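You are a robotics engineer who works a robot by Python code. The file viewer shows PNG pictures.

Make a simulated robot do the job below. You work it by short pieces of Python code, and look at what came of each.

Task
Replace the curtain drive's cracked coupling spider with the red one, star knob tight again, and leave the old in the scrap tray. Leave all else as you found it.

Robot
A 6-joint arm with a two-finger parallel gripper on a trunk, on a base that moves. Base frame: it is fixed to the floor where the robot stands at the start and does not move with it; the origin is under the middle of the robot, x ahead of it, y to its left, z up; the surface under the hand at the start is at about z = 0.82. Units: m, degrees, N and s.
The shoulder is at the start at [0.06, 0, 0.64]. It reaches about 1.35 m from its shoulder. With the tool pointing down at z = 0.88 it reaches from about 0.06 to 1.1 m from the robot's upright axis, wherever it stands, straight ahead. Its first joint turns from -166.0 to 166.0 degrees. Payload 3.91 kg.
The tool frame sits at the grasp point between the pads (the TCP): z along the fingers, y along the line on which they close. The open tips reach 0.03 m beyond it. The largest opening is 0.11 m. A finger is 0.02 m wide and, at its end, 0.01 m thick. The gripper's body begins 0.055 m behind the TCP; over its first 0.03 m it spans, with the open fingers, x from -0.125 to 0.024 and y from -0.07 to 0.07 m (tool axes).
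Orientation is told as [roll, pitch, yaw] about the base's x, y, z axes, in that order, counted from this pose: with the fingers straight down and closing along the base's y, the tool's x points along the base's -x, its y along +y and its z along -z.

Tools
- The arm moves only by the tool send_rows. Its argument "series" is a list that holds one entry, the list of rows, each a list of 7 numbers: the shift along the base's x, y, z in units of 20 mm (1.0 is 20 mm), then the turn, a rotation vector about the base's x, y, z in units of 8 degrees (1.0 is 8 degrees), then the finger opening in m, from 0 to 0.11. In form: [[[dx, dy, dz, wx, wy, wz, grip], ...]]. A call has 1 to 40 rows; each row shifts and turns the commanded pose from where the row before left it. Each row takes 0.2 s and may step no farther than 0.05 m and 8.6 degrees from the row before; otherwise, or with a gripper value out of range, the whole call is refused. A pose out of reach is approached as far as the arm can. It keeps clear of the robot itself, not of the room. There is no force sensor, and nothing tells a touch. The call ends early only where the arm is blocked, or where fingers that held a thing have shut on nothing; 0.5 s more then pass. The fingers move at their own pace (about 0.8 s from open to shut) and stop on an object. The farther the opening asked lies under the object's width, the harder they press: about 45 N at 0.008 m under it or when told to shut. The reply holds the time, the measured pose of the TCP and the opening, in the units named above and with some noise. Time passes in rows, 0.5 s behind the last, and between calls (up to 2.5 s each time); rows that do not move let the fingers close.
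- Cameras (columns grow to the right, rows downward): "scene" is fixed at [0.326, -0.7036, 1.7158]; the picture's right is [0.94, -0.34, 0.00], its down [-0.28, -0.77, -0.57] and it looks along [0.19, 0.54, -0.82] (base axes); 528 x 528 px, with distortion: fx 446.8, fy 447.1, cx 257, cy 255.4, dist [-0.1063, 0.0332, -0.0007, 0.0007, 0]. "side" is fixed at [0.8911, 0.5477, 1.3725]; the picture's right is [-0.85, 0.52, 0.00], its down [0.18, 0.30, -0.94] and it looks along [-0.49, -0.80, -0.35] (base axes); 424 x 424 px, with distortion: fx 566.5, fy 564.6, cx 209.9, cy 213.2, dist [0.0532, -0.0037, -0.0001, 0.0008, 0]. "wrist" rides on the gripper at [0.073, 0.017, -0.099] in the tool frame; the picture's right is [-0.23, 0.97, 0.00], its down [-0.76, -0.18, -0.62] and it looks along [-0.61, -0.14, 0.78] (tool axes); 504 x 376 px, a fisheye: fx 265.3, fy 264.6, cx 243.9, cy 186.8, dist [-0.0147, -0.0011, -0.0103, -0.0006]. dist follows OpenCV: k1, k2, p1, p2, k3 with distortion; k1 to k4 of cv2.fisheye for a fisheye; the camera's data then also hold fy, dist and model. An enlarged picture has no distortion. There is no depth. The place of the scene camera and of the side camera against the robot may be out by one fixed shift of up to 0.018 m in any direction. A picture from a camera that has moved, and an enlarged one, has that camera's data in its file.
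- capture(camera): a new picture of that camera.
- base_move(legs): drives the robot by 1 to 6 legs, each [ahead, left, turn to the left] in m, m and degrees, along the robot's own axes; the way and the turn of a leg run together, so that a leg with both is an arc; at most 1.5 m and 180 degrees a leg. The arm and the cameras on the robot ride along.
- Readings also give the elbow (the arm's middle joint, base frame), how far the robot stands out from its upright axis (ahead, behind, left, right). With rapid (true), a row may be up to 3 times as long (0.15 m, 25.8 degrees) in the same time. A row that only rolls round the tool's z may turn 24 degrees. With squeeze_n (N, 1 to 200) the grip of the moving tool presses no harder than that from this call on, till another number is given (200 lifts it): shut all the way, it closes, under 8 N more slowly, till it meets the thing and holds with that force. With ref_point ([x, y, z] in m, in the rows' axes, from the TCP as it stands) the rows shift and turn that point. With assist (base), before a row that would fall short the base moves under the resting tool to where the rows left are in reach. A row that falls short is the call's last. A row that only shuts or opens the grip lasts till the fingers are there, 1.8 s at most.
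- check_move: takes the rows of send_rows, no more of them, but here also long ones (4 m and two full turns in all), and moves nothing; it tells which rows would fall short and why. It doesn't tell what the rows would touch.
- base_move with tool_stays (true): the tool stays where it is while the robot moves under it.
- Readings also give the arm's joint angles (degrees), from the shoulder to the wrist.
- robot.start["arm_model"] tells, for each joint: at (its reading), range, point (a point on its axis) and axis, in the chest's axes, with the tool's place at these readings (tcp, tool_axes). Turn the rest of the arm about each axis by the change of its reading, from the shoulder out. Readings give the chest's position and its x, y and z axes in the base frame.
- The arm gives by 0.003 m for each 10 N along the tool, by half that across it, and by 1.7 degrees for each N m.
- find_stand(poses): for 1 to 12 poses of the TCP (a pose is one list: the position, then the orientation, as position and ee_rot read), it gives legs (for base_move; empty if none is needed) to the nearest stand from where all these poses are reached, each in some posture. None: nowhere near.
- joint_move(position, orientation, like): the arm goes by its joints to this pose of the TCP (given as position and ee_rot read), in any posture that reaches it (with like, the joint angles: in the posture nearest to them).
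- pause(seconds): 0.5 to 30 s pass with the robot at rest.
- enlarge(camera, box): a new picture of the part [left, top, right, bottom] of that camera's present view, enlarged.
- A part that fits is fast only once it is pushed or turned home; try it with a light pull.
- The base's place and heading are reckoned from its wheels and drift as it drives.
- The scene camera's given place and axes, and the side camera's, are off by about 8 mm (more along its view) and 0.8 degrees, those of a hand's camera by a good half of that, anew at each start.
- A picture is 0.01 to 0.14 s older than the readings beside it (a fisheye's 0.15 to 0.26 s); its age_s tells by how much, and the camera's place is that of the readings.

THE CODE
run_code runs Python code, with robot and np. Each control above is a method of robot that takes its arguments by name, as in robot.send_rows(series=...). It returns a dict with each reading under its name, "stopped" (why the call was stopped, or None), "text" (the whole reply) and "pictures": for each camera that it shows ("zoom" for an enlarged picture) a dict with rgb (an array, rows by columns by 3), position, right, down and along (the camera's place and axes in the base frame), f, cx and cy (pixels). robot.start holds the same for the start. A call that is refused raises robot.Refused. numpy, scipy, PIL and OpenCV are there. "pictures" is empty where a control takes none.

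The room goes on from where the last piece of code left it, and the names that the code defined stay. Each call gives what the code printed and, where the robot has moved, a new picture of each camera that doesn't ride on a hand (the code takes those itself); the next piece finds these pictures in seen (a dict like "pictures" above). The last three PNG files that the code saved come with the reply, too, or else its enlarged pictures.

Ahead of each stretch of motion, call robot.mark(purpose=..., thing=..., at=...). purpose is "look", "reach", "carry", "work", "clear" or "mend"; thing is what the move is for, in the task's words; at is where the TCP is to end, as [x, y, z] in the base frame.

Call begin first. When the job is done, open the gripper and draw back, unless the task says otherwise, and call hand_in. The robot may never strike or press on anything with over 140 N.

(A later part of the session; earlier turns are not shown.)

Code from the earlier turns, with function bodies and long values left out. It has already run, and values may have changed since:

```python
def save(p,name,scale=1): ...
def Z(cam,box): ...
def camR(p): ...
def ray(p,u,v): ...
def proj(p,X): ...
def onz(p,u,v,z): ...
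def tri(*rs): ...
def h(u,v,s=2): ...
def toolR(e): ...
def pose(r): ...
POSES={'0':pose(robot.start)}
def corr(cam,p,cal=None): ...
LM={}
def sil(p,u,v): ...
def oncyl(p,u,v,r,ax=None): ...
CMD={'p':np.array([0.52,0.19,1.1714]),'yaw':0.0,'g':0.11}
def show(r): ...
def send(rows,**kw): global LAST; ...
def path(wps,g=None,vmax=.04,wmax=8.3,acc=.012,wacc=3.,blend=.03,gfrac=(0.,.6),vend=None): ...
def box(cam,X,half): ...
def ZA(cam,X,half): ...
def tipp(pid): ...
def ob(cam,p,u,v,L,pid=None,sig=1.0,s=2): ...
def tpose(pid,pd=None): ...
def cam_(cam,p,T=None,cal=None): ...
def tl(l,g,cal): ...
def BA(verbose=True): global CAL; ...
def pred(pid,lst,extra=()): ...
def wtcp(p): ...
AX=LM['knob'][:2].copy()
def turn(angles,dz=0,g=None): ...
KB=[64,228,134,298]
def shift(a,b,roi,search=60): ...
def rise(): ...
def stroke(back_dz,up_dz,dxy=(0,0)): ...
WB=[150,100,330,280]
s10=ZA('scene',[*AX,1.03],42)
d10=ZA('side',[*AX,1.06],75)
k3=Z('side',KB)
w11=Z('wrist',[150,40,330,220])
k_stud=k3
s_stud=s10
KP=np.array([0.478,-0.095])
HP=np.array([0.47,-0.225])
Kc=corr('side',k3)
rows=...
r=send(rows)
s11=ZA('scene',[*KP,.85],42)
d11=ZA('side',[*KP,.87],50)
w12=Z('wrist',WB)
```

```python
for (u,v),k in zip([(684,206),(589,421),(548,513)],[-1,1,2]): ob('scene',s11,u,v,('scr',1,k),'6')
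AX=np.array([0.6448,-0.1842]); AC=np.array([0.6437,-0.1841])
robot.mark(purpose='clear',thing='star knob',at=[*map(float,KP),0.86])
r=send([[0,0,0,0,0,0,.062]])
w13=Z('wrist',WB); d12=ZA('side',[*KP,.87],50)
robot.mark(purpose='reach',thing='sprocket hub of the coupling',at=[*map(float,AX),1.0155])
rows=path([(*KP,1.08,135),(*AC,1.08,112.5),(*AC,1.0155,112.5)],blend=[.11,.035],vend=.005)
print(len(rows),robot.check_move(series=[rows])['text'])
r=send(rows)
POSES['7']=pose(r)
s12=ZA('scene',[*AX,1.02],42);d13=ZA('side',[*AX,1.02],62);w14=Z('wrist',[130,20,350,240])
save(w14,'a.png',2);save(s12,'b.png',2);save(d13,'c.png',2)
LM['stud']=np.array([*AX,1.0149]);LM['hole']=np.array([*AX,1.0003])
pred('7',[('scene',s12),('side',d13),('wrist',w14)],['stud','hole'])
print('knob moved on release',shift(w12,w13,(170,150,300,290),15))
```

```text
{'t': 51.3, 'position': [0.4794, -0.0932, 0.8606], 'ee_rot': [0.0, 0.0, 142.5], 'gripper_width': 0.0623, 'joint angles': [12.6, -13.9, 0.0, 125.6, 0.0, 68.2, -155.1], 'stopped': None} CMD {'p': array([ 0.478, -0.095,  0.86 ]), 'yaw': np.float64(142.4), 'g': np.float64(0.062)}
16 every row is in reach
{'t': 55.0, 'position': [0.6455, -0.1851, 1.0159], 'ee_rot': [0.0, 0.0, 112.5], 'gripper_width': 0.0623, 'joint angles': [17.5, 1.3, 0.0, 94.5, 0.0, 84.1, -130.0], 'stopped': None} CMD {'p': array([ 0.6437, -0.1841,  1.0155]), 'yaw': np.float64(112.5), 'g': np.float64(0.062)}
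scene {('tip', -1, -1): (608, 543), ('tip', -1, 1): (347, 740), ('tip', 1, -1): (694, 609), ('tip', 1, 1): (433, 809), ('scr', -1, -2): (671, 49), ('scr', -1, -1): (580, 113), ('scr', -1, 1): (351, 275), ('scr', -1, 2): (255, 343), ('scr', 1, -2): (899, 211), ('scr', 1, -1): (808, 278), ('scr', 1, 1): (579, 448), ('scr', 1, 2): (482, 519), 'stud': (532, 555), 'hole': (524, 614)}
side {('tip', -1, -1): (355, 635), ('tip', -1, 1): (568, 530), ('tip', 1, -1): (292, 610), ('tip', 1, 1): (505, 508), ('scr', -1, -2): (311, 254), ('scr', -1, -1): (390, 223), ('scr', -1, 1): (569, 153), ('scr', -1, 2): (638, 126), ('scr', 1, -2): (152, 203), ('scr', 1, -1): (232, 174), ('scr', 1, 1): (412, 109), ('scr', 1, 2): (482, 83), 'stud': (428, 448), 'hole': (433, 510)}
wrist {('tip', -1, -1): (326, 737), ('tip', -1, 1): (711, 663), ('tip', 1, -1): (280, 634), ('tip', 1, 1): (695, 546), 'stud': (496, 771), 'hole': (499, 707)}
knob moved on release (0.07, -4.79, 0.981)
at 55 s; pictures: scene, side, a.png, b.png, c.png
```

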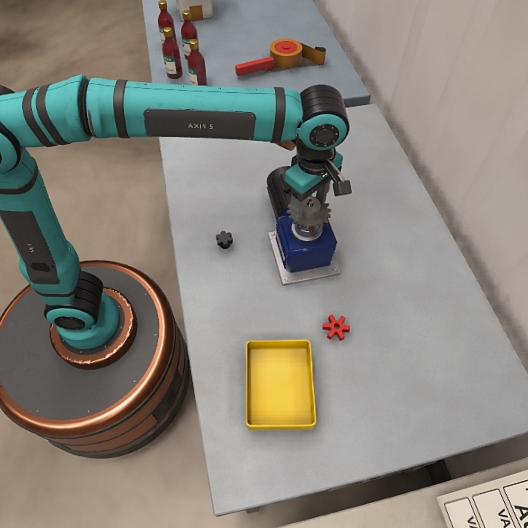

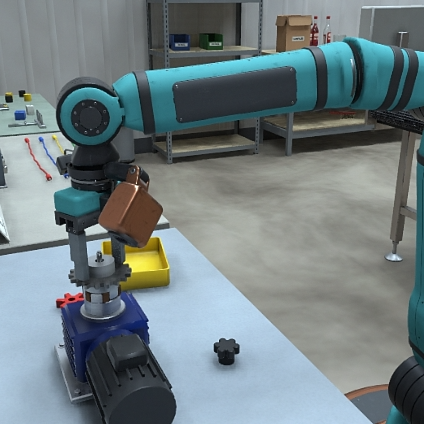

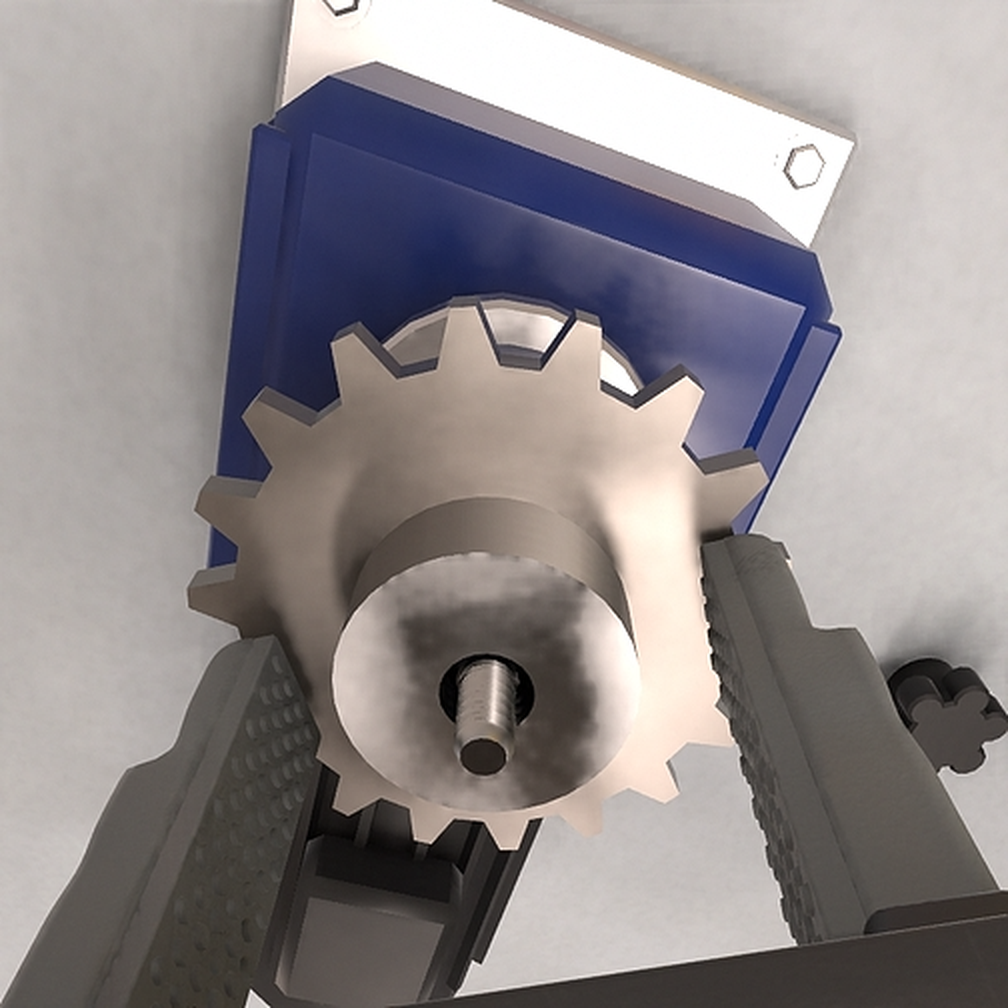

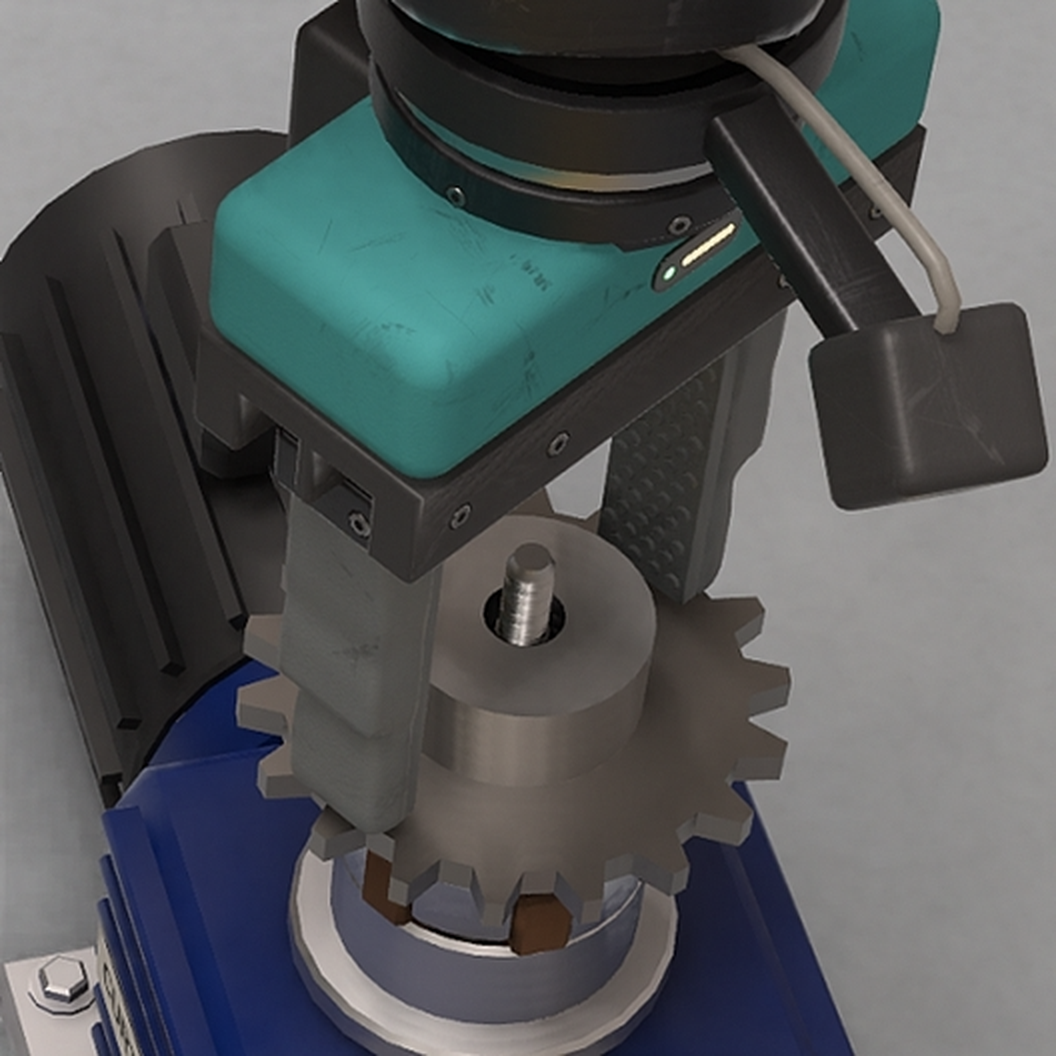

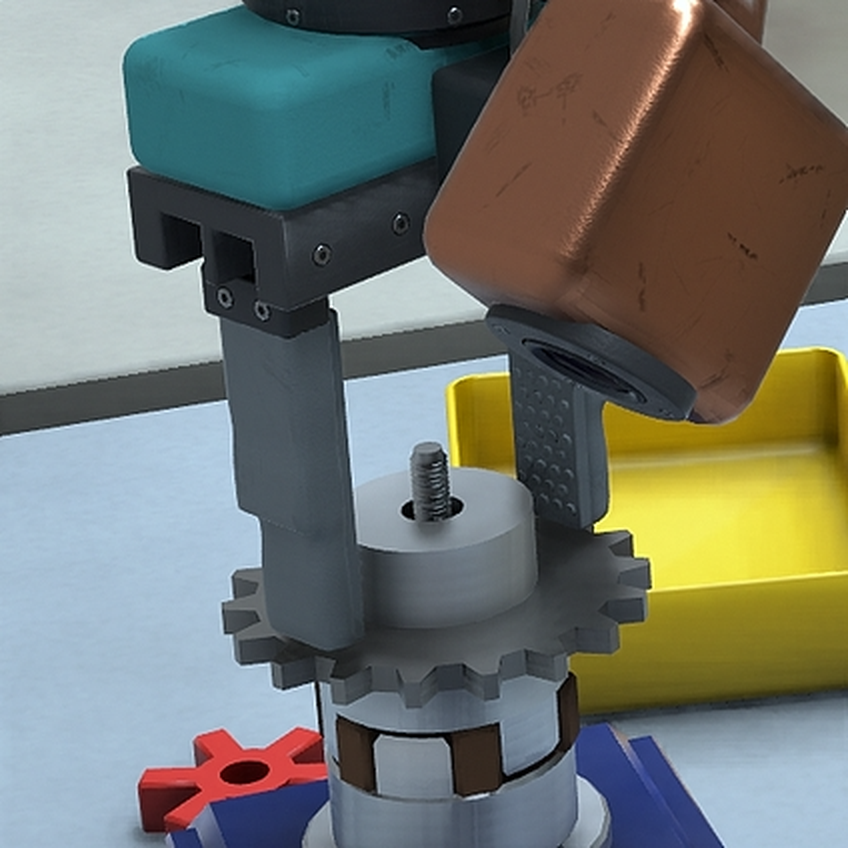

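```python
ob('scene',s12,559,444,('scr',1,1),'7');ob('scene',s12,461,516,('scr',1,2),'7')
ob('side',d13,322,254,('scr',-1,-2),'7');ob('side',d13,401,224,('scr',-1,-1),'7');ob('side',d13,581,530,('tip',-1,1),'7',1.5)
ob('wrist',w14,483,757,'stud','7');ob('wrist',w14,487,692,'hole','7',1.5);ob('wrist',w14,805,165,'b--','7')
ob('scene',s12,533,557,'stud');ob('side',k_stud,421,284,'stud');ob('scene',s_stud,511.5,664,'hole');ob('side',k_stud,428.5,394,'hole')
ob('wrist',w14,275,634,('tip',1,-1),'7',1.5);ob('wrist',w14,699,543,('tip',1,1),'7',1.5)
ob('side',d10,442,177,('scr',-1,-2),'5');ob('side',d10,467,152,('scr',-1,-1),'5')
BA()
T=tpose('7');print(T[0],'hole - tcp',LM['hole']-T[0],'in tool',T[1].T@(LM['hole']-T[0]))
sk=ZA('scene',[*KP,.84],42);dk=ZA('side',[*KP,.84],35);save(sk,'a.png',2);save(dk,'b.png',2)
```

```text
cost 38.37735359820424
scene [0.0203 0.0043 0.019 ] [ 1.1521  0.223  -0.3046]
side [-0.0052  0.0133  0.0055] [ 0.1279  0.1838 -0.0042]
wrist [ 0.0043 -0.0017  0.0024] [ 0.2824 -0.0295 -0.0051]
tool [ 0.03    0.0098  0.0235  0.0251  0.0458 -0.0636]
b++ [ 0.711  -0.128   0.8341] [0.0007 0.0006 0.0008]
b+- [ 0.6942 -0.2563  0.8343] [0.0007 0.0007 0.0008]
b-+ [ 0.5965 -0.113   0.8342] [0.0006 0.0006 0.0008]
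b-- [ 0.5797 -0.2412  0.8342] [0.0006 0.0007 0.0008]
hole [ 0.6453 -0.1846  1.0001] [0.0005 0.0006 0.0006]
knob [ 0.6452 -0.1845  1.0298] [0.0005 0.0005 0.0006]
red [ 0.6348 -0.3866  0.8364] [0.0008 0.0009 0.0009]
stud [ 0.6452 -0.1848  1.0147] [0.0005 0.0006 0.0006]
tc [ 0.2875 -0.6369  0.8204] [0.0015 0.0014 0.0018]
tc2 [0.4171 0.3433 0.8204] [0.0013 0.0028 0.0018]
pose 0 [ 0.0008 -0.0018  0.0003] [-0.0211 -0.063  -0.136 ] 0.0009
pose 1 [ 0.0001 -0.0001 -0.0005] [0.0375 0.0027 0.1802] 0.0011
pose 2 [ 0.0001  0.0012 -0.    ] [ 0.0475 -0.0147  0.1208] 0.0004
pose 5 [ 0.0003 -0.0003  0.0006] [ 0.0485  0.0132 -0.0057] 0.0
pose 6 [ 0.0002 -0.0003 -0.0001] [ 0.0322  0.0063 -0.0032] 0.0
pose 7 [-0.0016  0.0012 -0.0001] [-0.0345  0.0005 -0.1348] 0.0005
  res wrist knob 0 [-4.6662  1.627 ]
  res wrist ('tip', -1, 1) 0 [-0.5071 -4.3344]
[ 0.6439 -0.1839  1.0158] hole - tcp [ 0.0014 -0.0008 -0.0157] in tool [ 0.0013 -0.001   0.0157]
at 55 s; pictures: a.png, b.png
```

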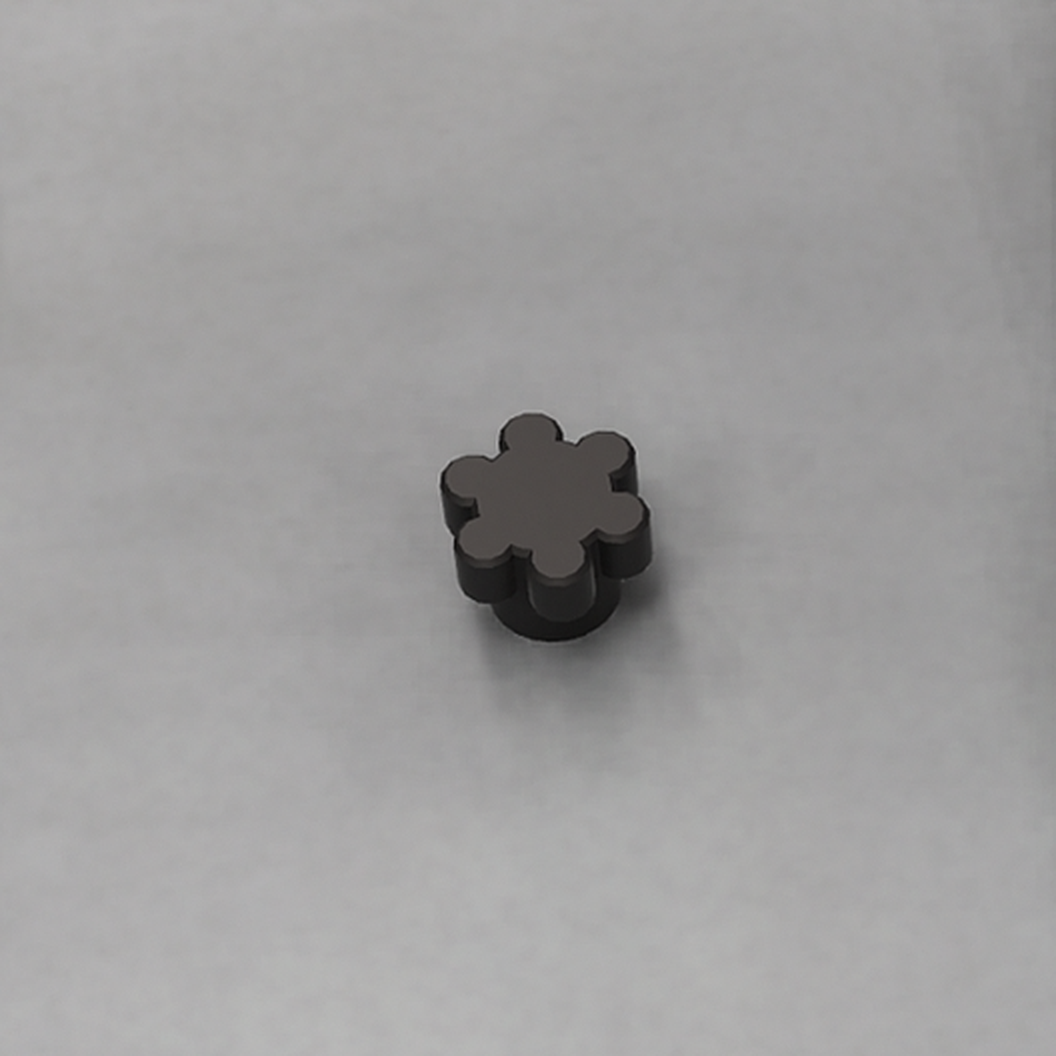

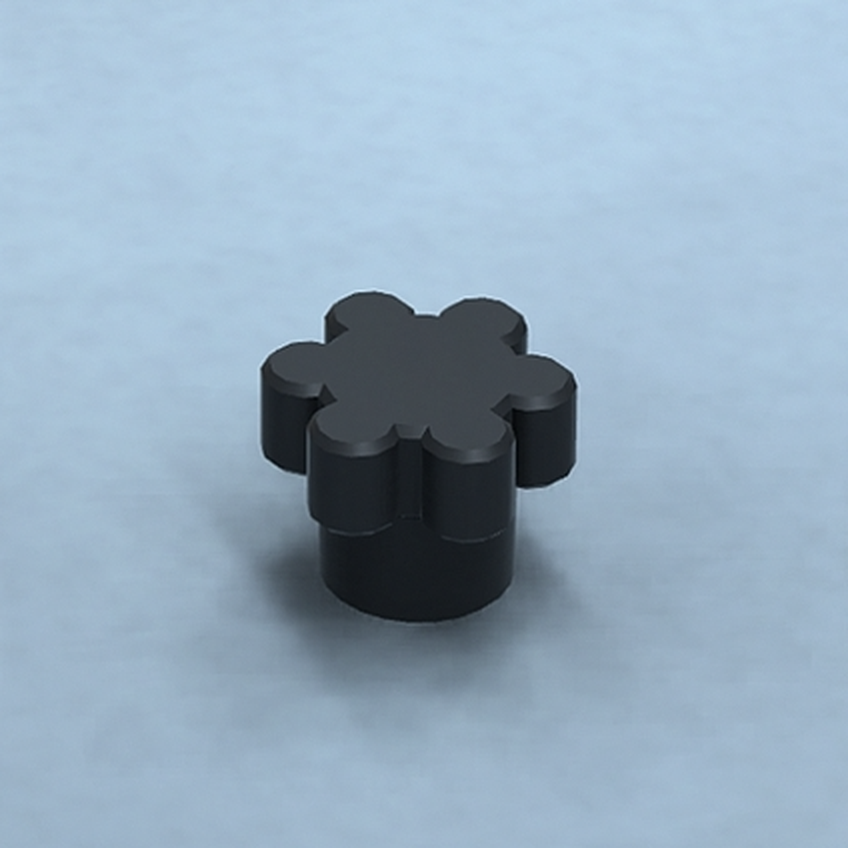

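```python
ob('scene',sk,544,497,'knobT');ob('side',dk,419,370,'knobT')
print(tri(ray(corr('scene',sk),*h(544,497)),ray(corr('side',dk),*h(419,370))))
AX=LM['hole'][:2].copy()
robot.mark(purpose='reach',thing='sprocket hub of the coupling',at=[*map(float,AX),1.015])
r=send([[.0012/.02,-.0006/.02,-.0005/.02,0,0,0,.05],[0,0,0,0,0,0,0]])
HB=[130,20,350,240]
w_h0=Z('wrist',HB); CB=[64,262,134,332]; c0=Z('side',CB)
if .039<r['gripper_width']<.044:
    robot.mark(purpose='carry',thing='sprocket hub of the coupling',at=[*map(float,HP),0.889])
    r=send(path([(*CMD['p'][:2],1.10,112.5)],vmax=.015,acc=.003,vend=.006))
POSES['8']=pose(r)
s13=ZA('scene',[*AX,.98],42);d14=ZA('side',[*AX,1.0],62);w_h1=Z('wrist',HB)
save(w_h1,'a.png',2);save(s13,'b.png',2);save(d14,'c.png',2)
```

```text
(array([ 0.4799, -0.0953,  0.8498]), [0.0, 0.0])
{'t': 55.6, 'position': [0.6453, -0.1846, 1.0165], 'ee_rot': [0.1, -0.1, 112.5], 'gripper_width': 0.041, 'joint angles': [17.5, 1.5, 0.0, 94.2, 0.0, 84.3, -130.0], 'stopped': None} CMD {'p': array([ 0.6449, -0.1847,  1.015 ]), 'yaw': np.float64(112.5), 'g': np.float64(0.0)}
{'t': 58.0, 'position': [0.6449, -0.1851, 1.1003], 'ee_rot': [0.0, -0.1, 112.5], 'gripper_width': 0.041, 'joint angles': [17.6, 2.0, 0.0, 84.7, 0.0, 93.2, -130.1], 'stopped': None} CMD {'p': array([ 0.6449, -0.1847,  1.1   ]), 'yaw': np.float64(112.5), 'g': np.float64(0.0)}
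at 58 s; pictures: scene, side, a.png, b.png, c.png
```

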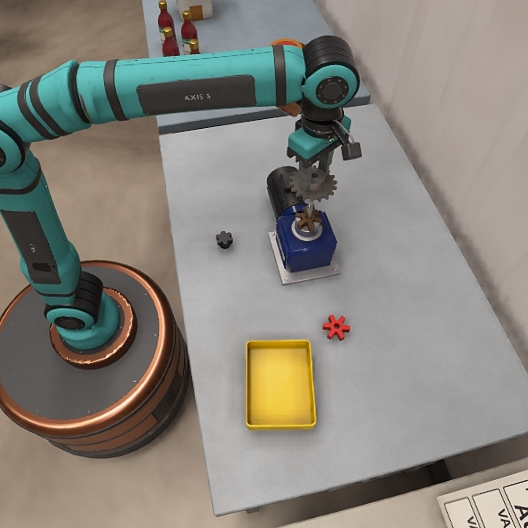

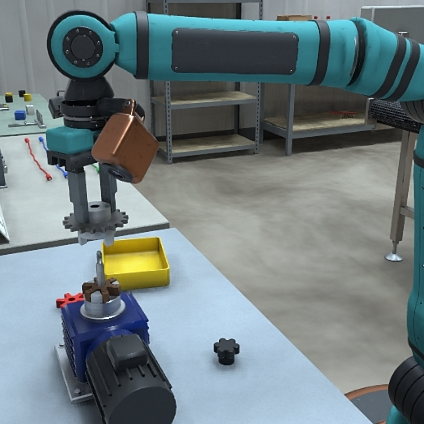

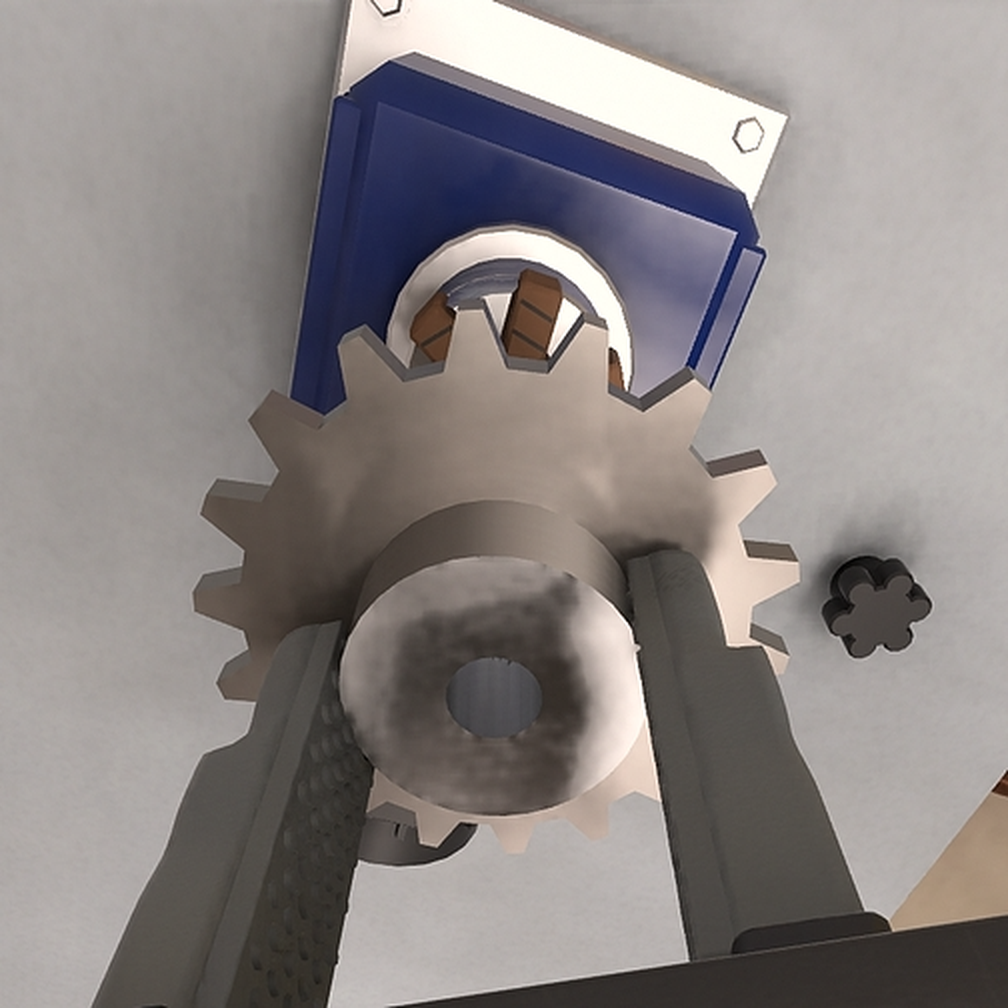

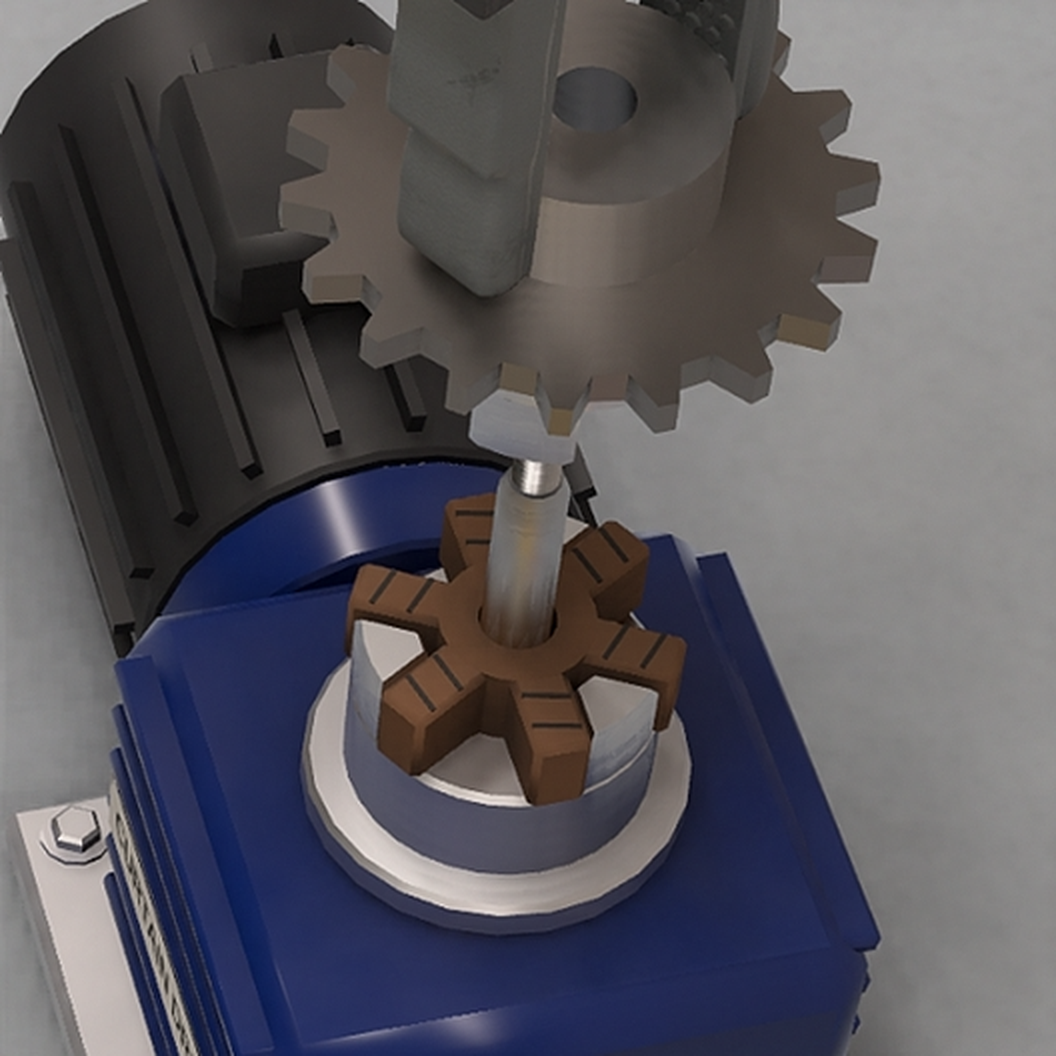

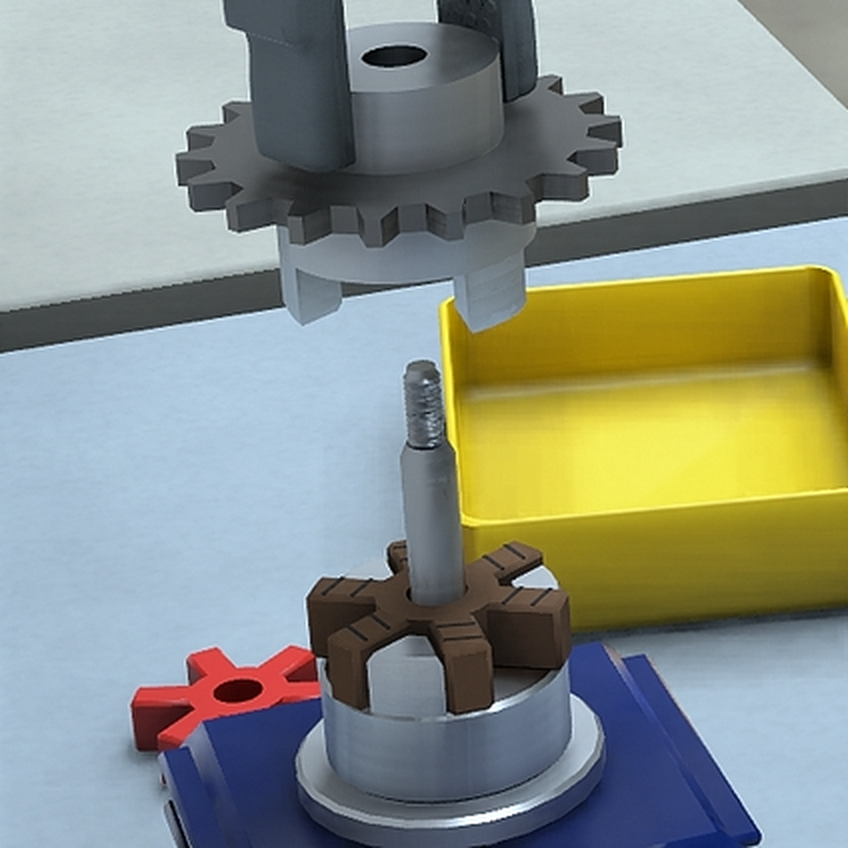

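```python
D14=corr('side',d14);S13=corr('scene',s13)
top,e=tri(ray(D14,*h(394,56)),ray(S13,*h(594,99)));print(top,e)
jb=[oncyl(D14,*q,.0262,top[:2]) for q in [(476,332),(520,315),(302,326)]];print(jb)
hh=top[2]-np.mean([j[1] for j in jb[:1]]);print('hub height',hh)
s_hubup=s13;d_hubup=d14
X=np.array([onz(S13,*h(*q),.9615) for q in [(556,756),(398,713),(360,588),(628,531),(681,659)]]);d=X[:,:2]-AX
print('old',np.degrees(np.arctan2(d[:,1],d[:,0]))%60,np.hypot(d[:,0],d[:,1]))
print(oncyl(D14,470,709,.028),oncyl(D14,468,657,.028),oncyl(D14,420,722,.0268))
```

```text
[ 0.6458 -0.1852  1.085 ] [0.0001, 0.0001]
[(98.9, 1.0314), (126.9, 1.0308), (9.7, 1.0315)]
hub height 0.05364237292541385
old [18.8027 25.0131 27.8512 21.7658 20.0585] [0.0304 0.0298 0.0267 0.0269 0.0286]
(80.7, 0.9462) (81.5, 0.9587) (58.2, 0.9435)
at 58 s; pictures: none, as the robot has not moved
```

```python
robot.mark(purpose='carry',thing='sprocket hub of the coupling',at=[*map(float,HP),0.8885])
rows=path([(*HP,1.10,112.5),(*HP,.8945,112.5)],blend=.07,vend=.008,acc=.009)+[[0,0,-.15,0,0,0,0],[0,0,-.1,0,0,0,0],[0,0,-.05,0,0,0,0]]
print(len(rows),robot.check_move(series=[rows])['text'])
r=send(rows)
POSES['9']=pose(r)
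s14=ZA('scene',[*HP,.88],42);d15=ZA('side',[*HP,.89],50);w_h2=Z('wrist',HB)
save(w_h2,'a.png',2);save(s14,'b.png',2);save(d15,'c.png',2)
LM['hubT']=np.array([*HP,.874])
pred('9',[('scene',s14),('side',d15)],['hubT'])
```

```text
17 every row is in reach
{'t': 61.7, 'position': [0.4706, -0.2251, 0.8885], 'ee_rot': [0.1, -0.1, 112.5], 'gripper_width': 0.041, 'joint angles': [28.7, -10.8, 0.0, 119.9, 0.0, 70.9, -141.2], 'stopped': None} CMD {'p': array([ 0.47  , -0.225 ,  0.8885]), 'yaw': np.float64(112.5), 'g': np.float64(0.0)}
scene {('tip', -1, -1): (590, 494), ('tip', -1, 1): (412, 631), ('tip', 1, -1): (665, 565), ('tip', 1, 1): (486, 704), ('scr', -1, -2): (632, 56), ('scr', -1, -1): (538, 125), ('scr', -1, 1): (300, 299), ('scr', -1, 2): (200, 372), ('scr', 1, -2): (826, 230), ('scr', 1, -1): (731, 303), ('scr', 1, 1): (493, 484), ('scr', 1, 2): (392, 561), 'hubT': (532, 552)}
side {('tip', -1, -1): (402, 621), ('tip', -1, 1): (523, 540), ('tip', 1, -1): (327, 592), ('tip', 1, 1): (450, 513), ('scr', -1, -2): (367, 268), ('scr', -1, -1): (434, 230), ('scr', -1, 1): (587, 143), ('scr', -1, 2): (647, 109), ('scr', 1, -2): (181, 206), ('scr', 1, -1): (249, 170), ('scr', 1, 1): (405, 87), ('scr', 1, 2): (466, 55), 'hubT': (428, 500)}
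at 62 s; pictures: scene, side, a.png, b.png, c.png
```

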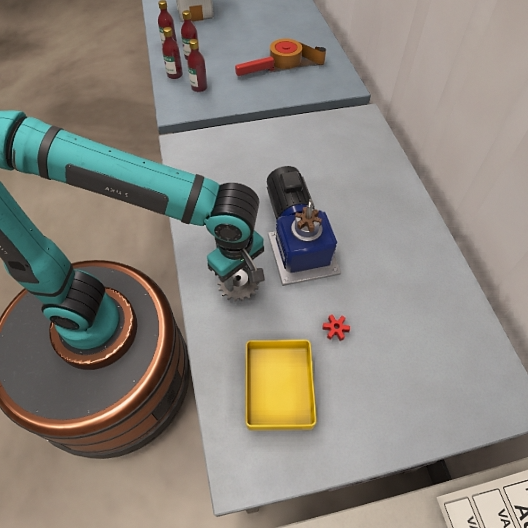

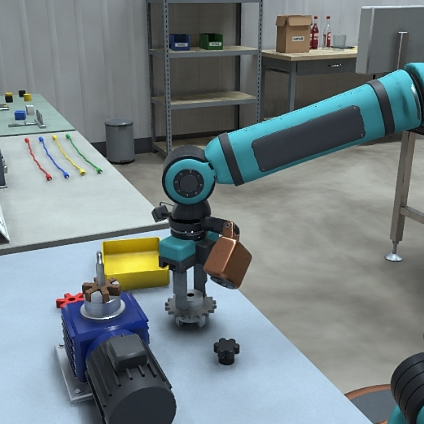

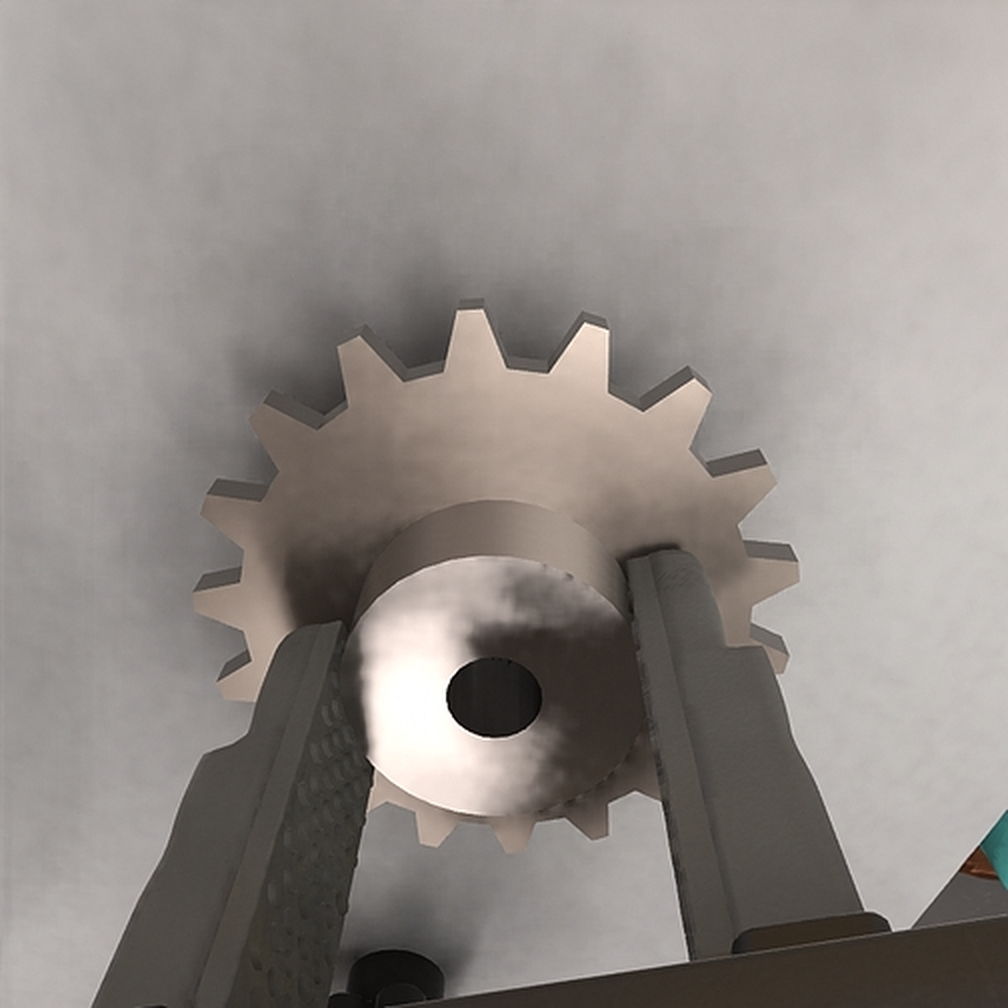

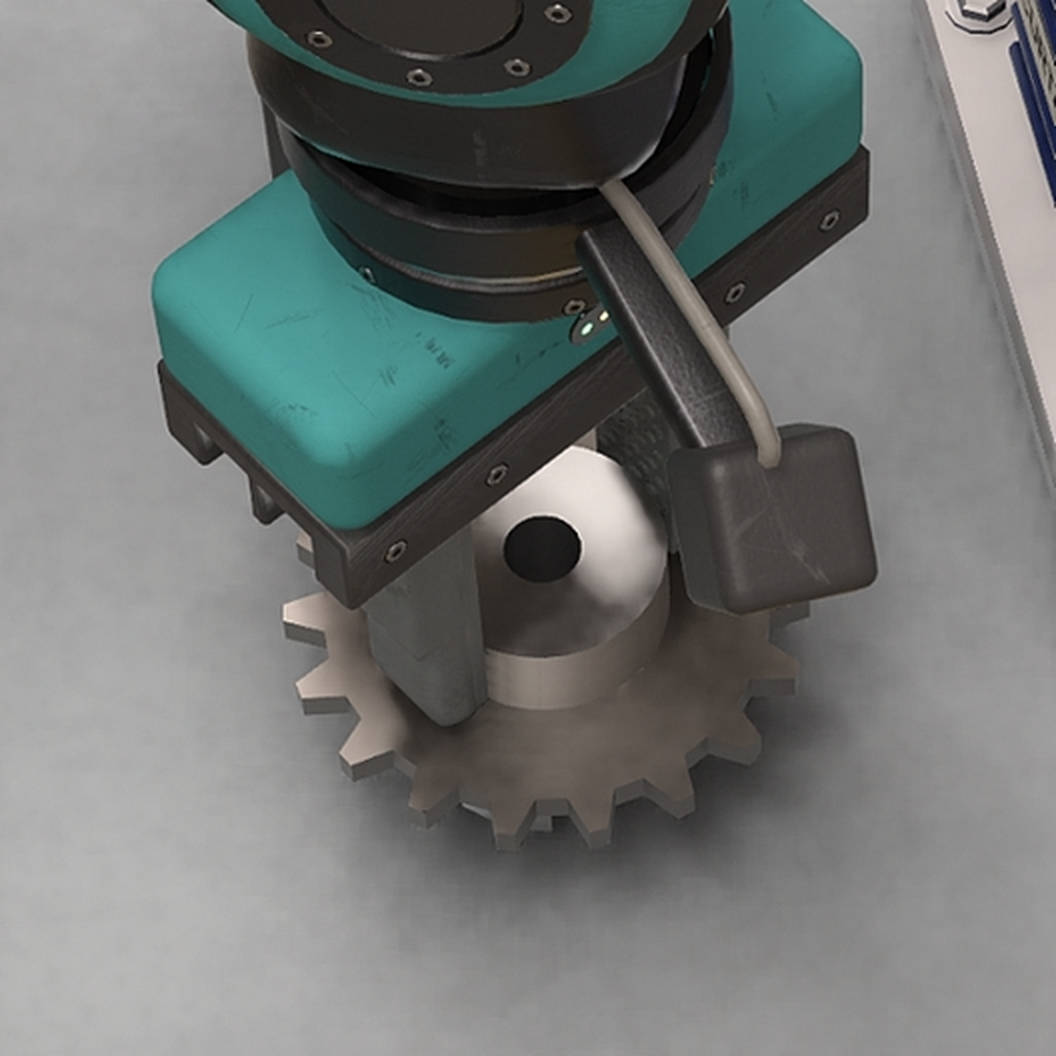

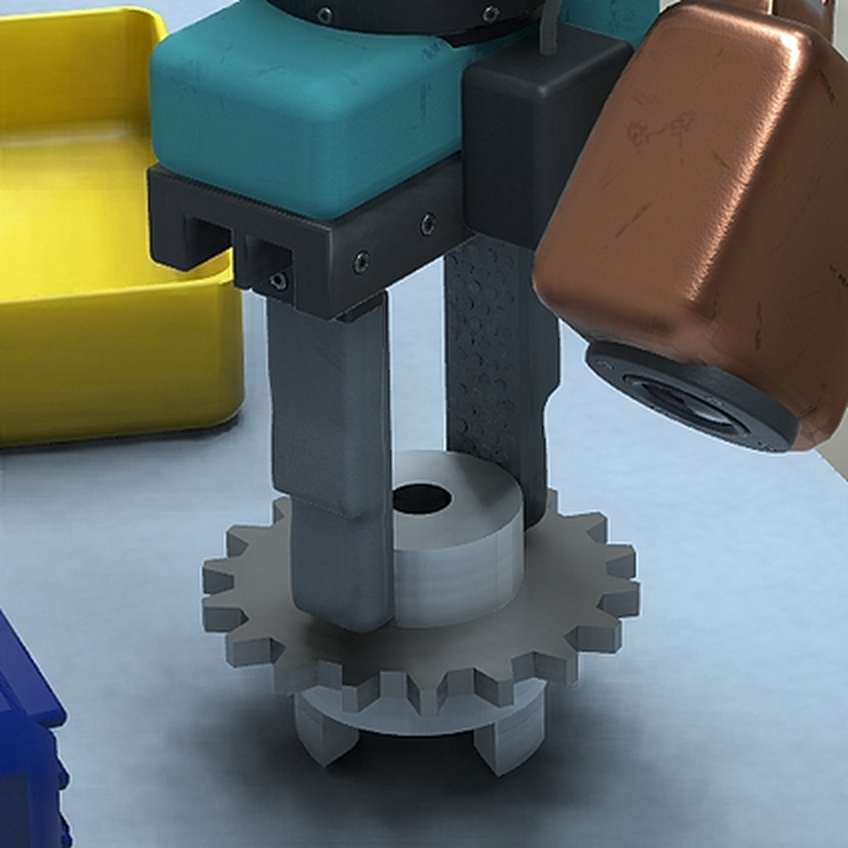

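```python
for (u,v),k in zip([(829,220),(736,293),(497,474),(396,551)],[-2,-1,1,2]): ob('scene',s14,u,v,('scr',1,k),'9')
ob('side',d15,361,262,('scr',-1,-2),'9');ob('side',d15,428,224,('scr',-1,-1),'9')
c_old=Z('side',CB); SB=box('scene',[*AX,.97],42); s_old=Z('scene',SB)
robot.mark(purpose='clear',thing='sprocket hub of the coupling',at=[*map(float,HP),0.8885])
r=send([[0,0,0,0,0,0,.076]])
w_h3=Z('wrist',HB);print('hub moved on release',shift(w_h2,w_h3,(120,140,380,260),15))
AC=np.array([0.6446,-0.1846])
robot.mark(purpose='reach',thing='cracked coupling spider',at=[*map(float,AX),0.978])
rows=path([(*HP,1.08,112.5),(*AC,1.08,112.5),(*AC,.978,112.5)],blend=[.10,.035],vend=.005)
print(len(rows),robot.check_move(series=[rows])['text'])
r=send(rows)
POSES['10']=pose(r)
s15=ZA('scene',[*AX,.99],42);d16=ZA('side',[*AX,.99],62);w15=Z('wrist',[130,60,350,280])
save(w15,'a.png',2);save(s15,'b.png',2);save(d16,'c.png',2)
pred('10',[('scene',s15),('side',d16),('wrist',w15)],['stud'])
```

```text
{'t': 62.2, 'position': [0.4706, -0.2252, 0.8885], 'ee_rot': [0.1, -0.1, 112.5], 'gripper_width': 0.0761, 'joint angles': [28.7, -10.8, 0.0, 119.8, 0.0, 71.0, -141.2], 'stopped': None} CMD {'p': array([ 0.47  , -0.225 ,  0.8885]), 'yaw': np.float64(112.5), 'g': np.float64(0.076)}
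hub moved on release (-0.28, 0.59, 0.951)
17 every row is in reach
{'t': 66.1, 'position': [0.646, -0.1859, 0.9787], 'ee_rot': [0.1, -0.1, 112.5], 'gripper_width': 0.0761, 'joint angles': [17.6, 1.7, 0.0, 97.8, 0.0, 80.5, -130.1], 'stopped': None} CMD {'p': array([ 0.6446, -0.1846,  0.978 ]), 'yaw': np.float64(112.5), 'g': np.float64(0.076)}
scene {('tip', -1, -1): (627, 553), ('tip', -1, 1): (317, 789), ('tip', 1, -1): (710, 618), ('tip', 1, 1): (400, 858), ('scr', -1, -2): (661, 107), ('scr', -1, -1): (572, 171), ('scr', -1, 1): (351, 330), ('scr', -1, 2): (257, 398), ('scr', 1, -2): (879, 267), ('scr', 1, -1): (791, 334), ('scr', 1, 1): (569, 500), ('scr', 1, 2): (474, 571), 'stud': (545, 444)}
side {('tip', -1, -1): (337, 681), ('tip', -1, 1): (592, 544), ('tip', 1, -1): (274, 654), ('tip', 1, 1): (530, 520), ('scr', -1, -2): (317, 303), ('scr', -1, -1): (394, 269), ('scr', -1, 1): (570, 193), ('scr', -1, 2): (638, 163), ('scr', 1, -2): (161, 248), ('scr', 1, -1): (239, 216), ('scr', 1, 1): (417, 144), ('scr', 1, 2): (485, 116), 'stud': (421, 325)}
wrist {('tip', -1, -1): (265, 548), ('tip', -1, 1): (774, 450), ('tip', 1, -1): (212, 437), ('tip', 1, 1): (762, 321), ('scr', 1, 1): (808, 892), 'stud': (485, 829)}
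at 66 s; pictures: scene, side, a.png, b.png, c.png
```

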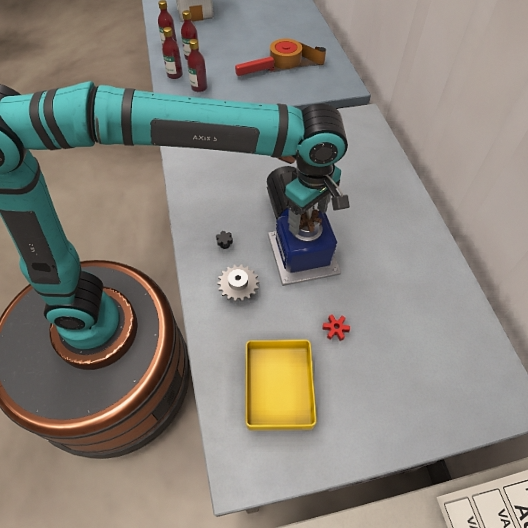

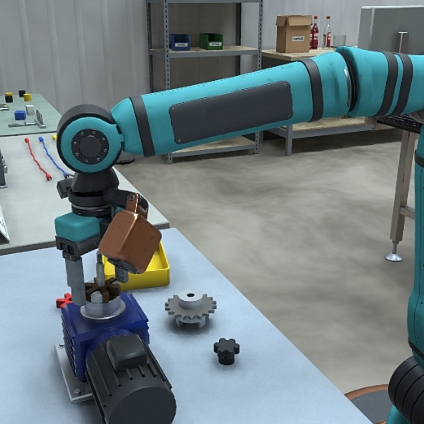

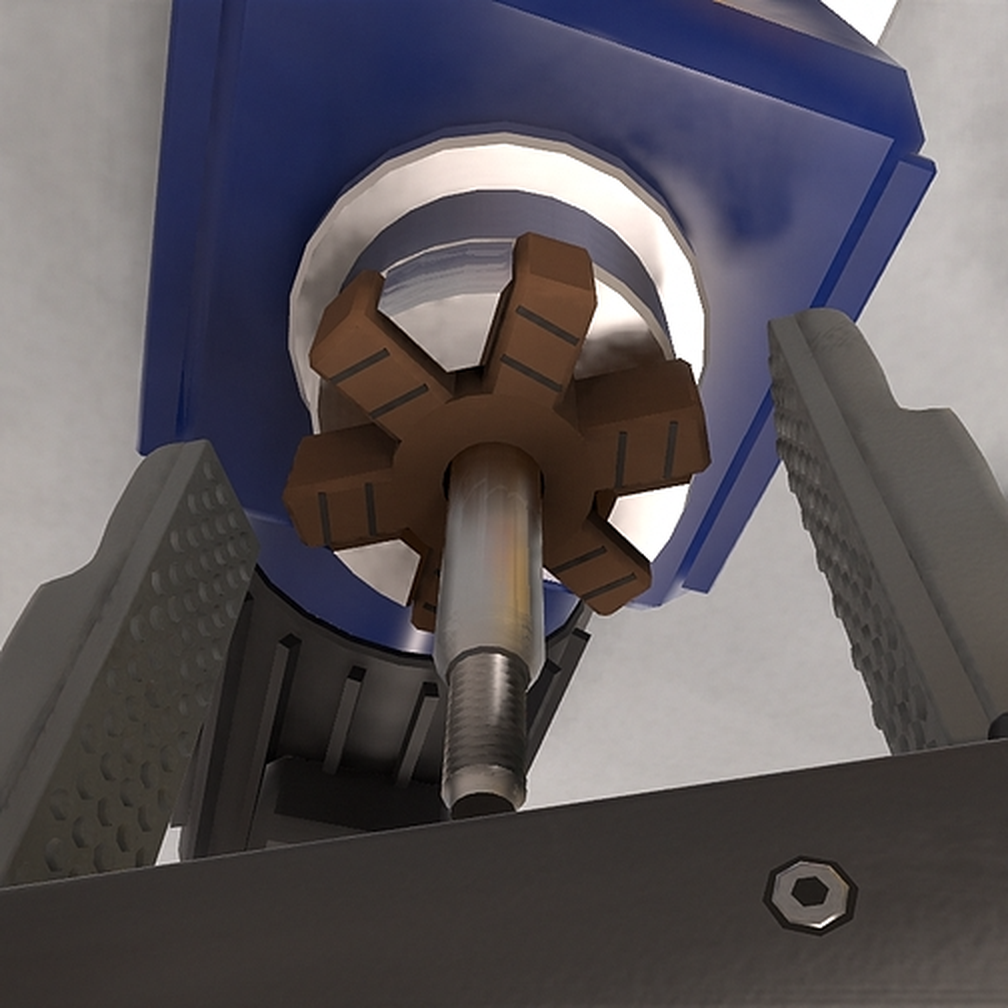

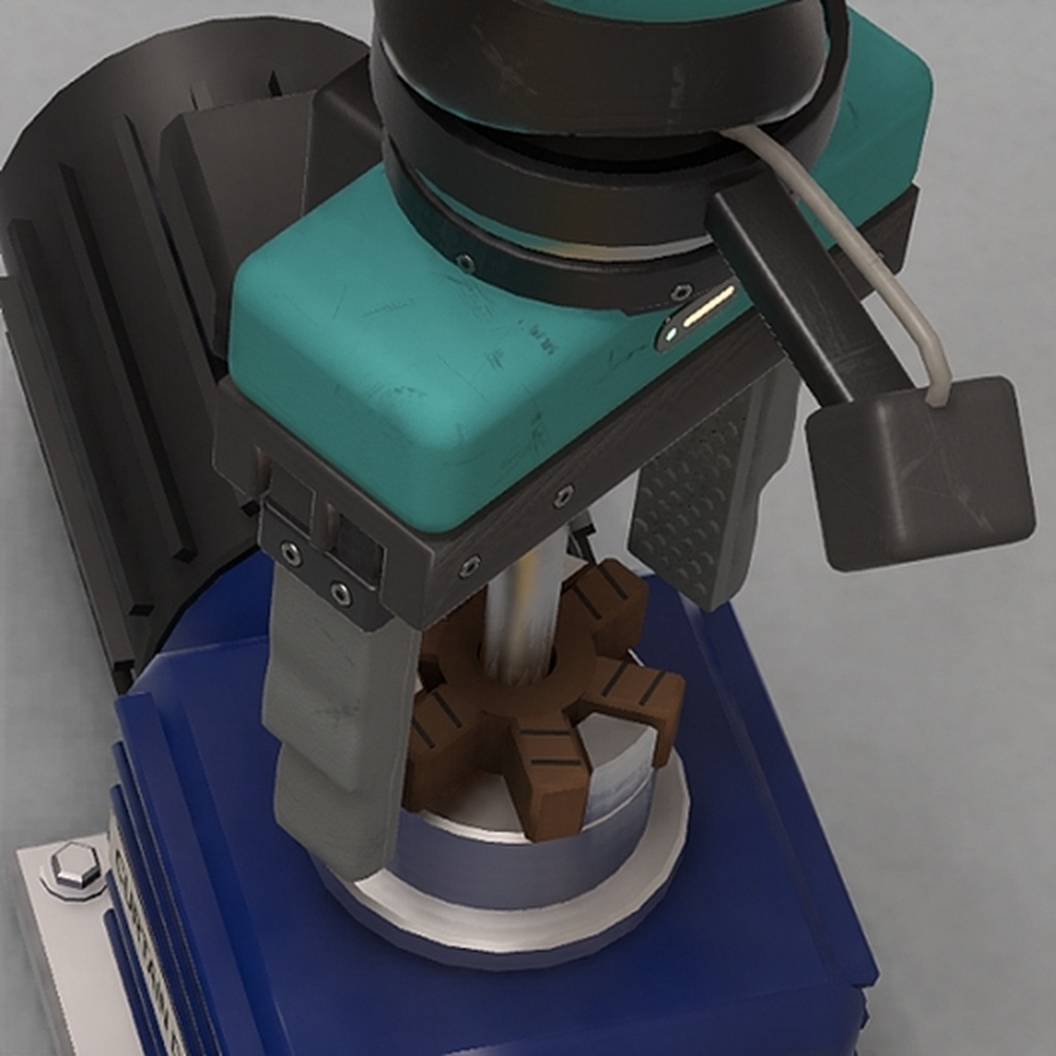

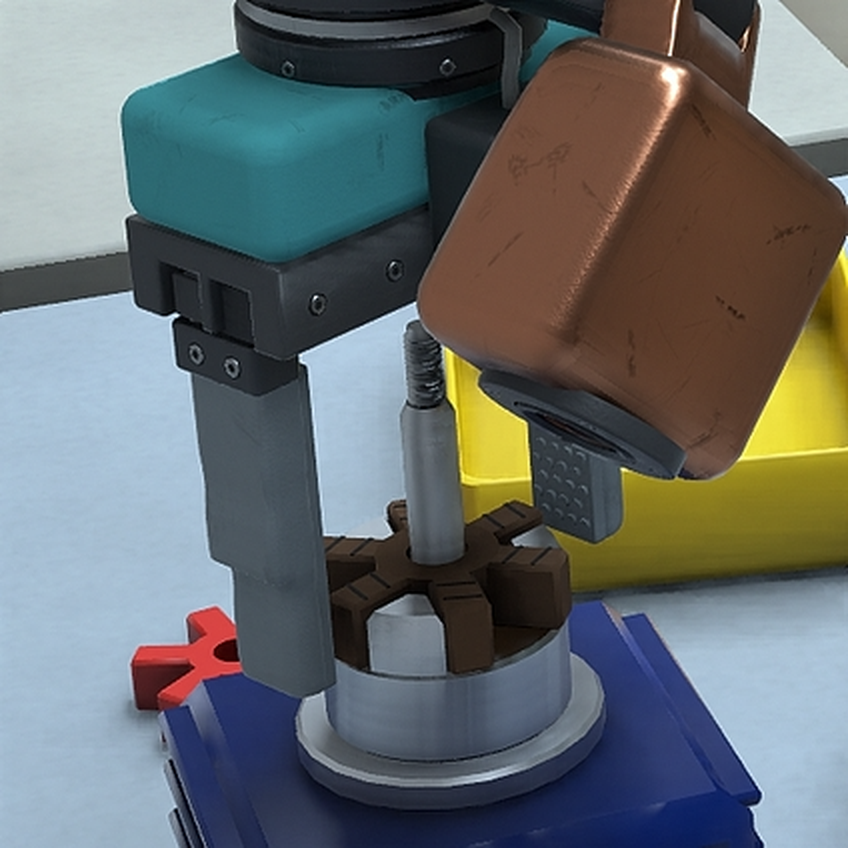

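```python
ob('scene',s15,564,496,('scr',1,1),'10');ob('scene',s15,469,567,('scr',1,2),'10')
ob('side',d16,318,304,('scr',-1,-2),'10');ob('side',d16,395,270,('scr',-1,-1),'10')
PB=[130,60,350,280]
robot.mark(purpose='reach',thing='cracked coupling spider',at=[*map(float,AX),0.978])
r=send([[0,0,-.03,0,0,0,.064],[0,0,0,0,0,0,0]])
w_s0=Z('wrist',PB)
if .052<r['gripper_width']<.06:
    robot.mark(purpose='work',thing='cracked coupling spider',at=[*map(float,AX),1.065])
    r=send(path([(*CMD['p'][:2],1.065,112.5)],vmax=.014,acc=.002,vend=.006))
POSES['11']=pose(r)
s16=ZA('scene',[*AX,.98],42);d17=ZA('side',[*AX,1.0],62);w_s1=Z('wrist',PB)
save(w_s1,'a.png',2);save(s16,'b.png',2);save(d17,'c.png',2)
```

```text
{'t': 67.4, 'position': [0.6456, -0.1861, 0.9784], 'ee_rot': [0.0, -0.3, 112.5], 'gripper_width': 0.0555, 'joint angles': [17.7, 1.7, 0.0, 97.9, 0.1, 80.5, -130.1], 'stopped': None} CMD {'p': array([ 0.6446, -0.1846,  0.9774]), 'yaw': np.float64(112.5), 'g': np.float64(0.0)}
{'t': 70.0, 'position': [0.6462, -0.186, 1.0658], 'ee_rot': [0.0, -0.2, 112.5], 'gripper_width': 0.0555, 'joint angles': [17.6, 1.7, 0.0, 88.7, 0.1, 89.7, -130.1], 'stopped': None} CMD {'p': array([ 0.6446, -0.1846,  1.065 ]), 'yaw': np.float64(112.5), 'g': np.float64(0.0)}
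at 70 s; pictures: scene, side, a.png, b.png, c.png
```

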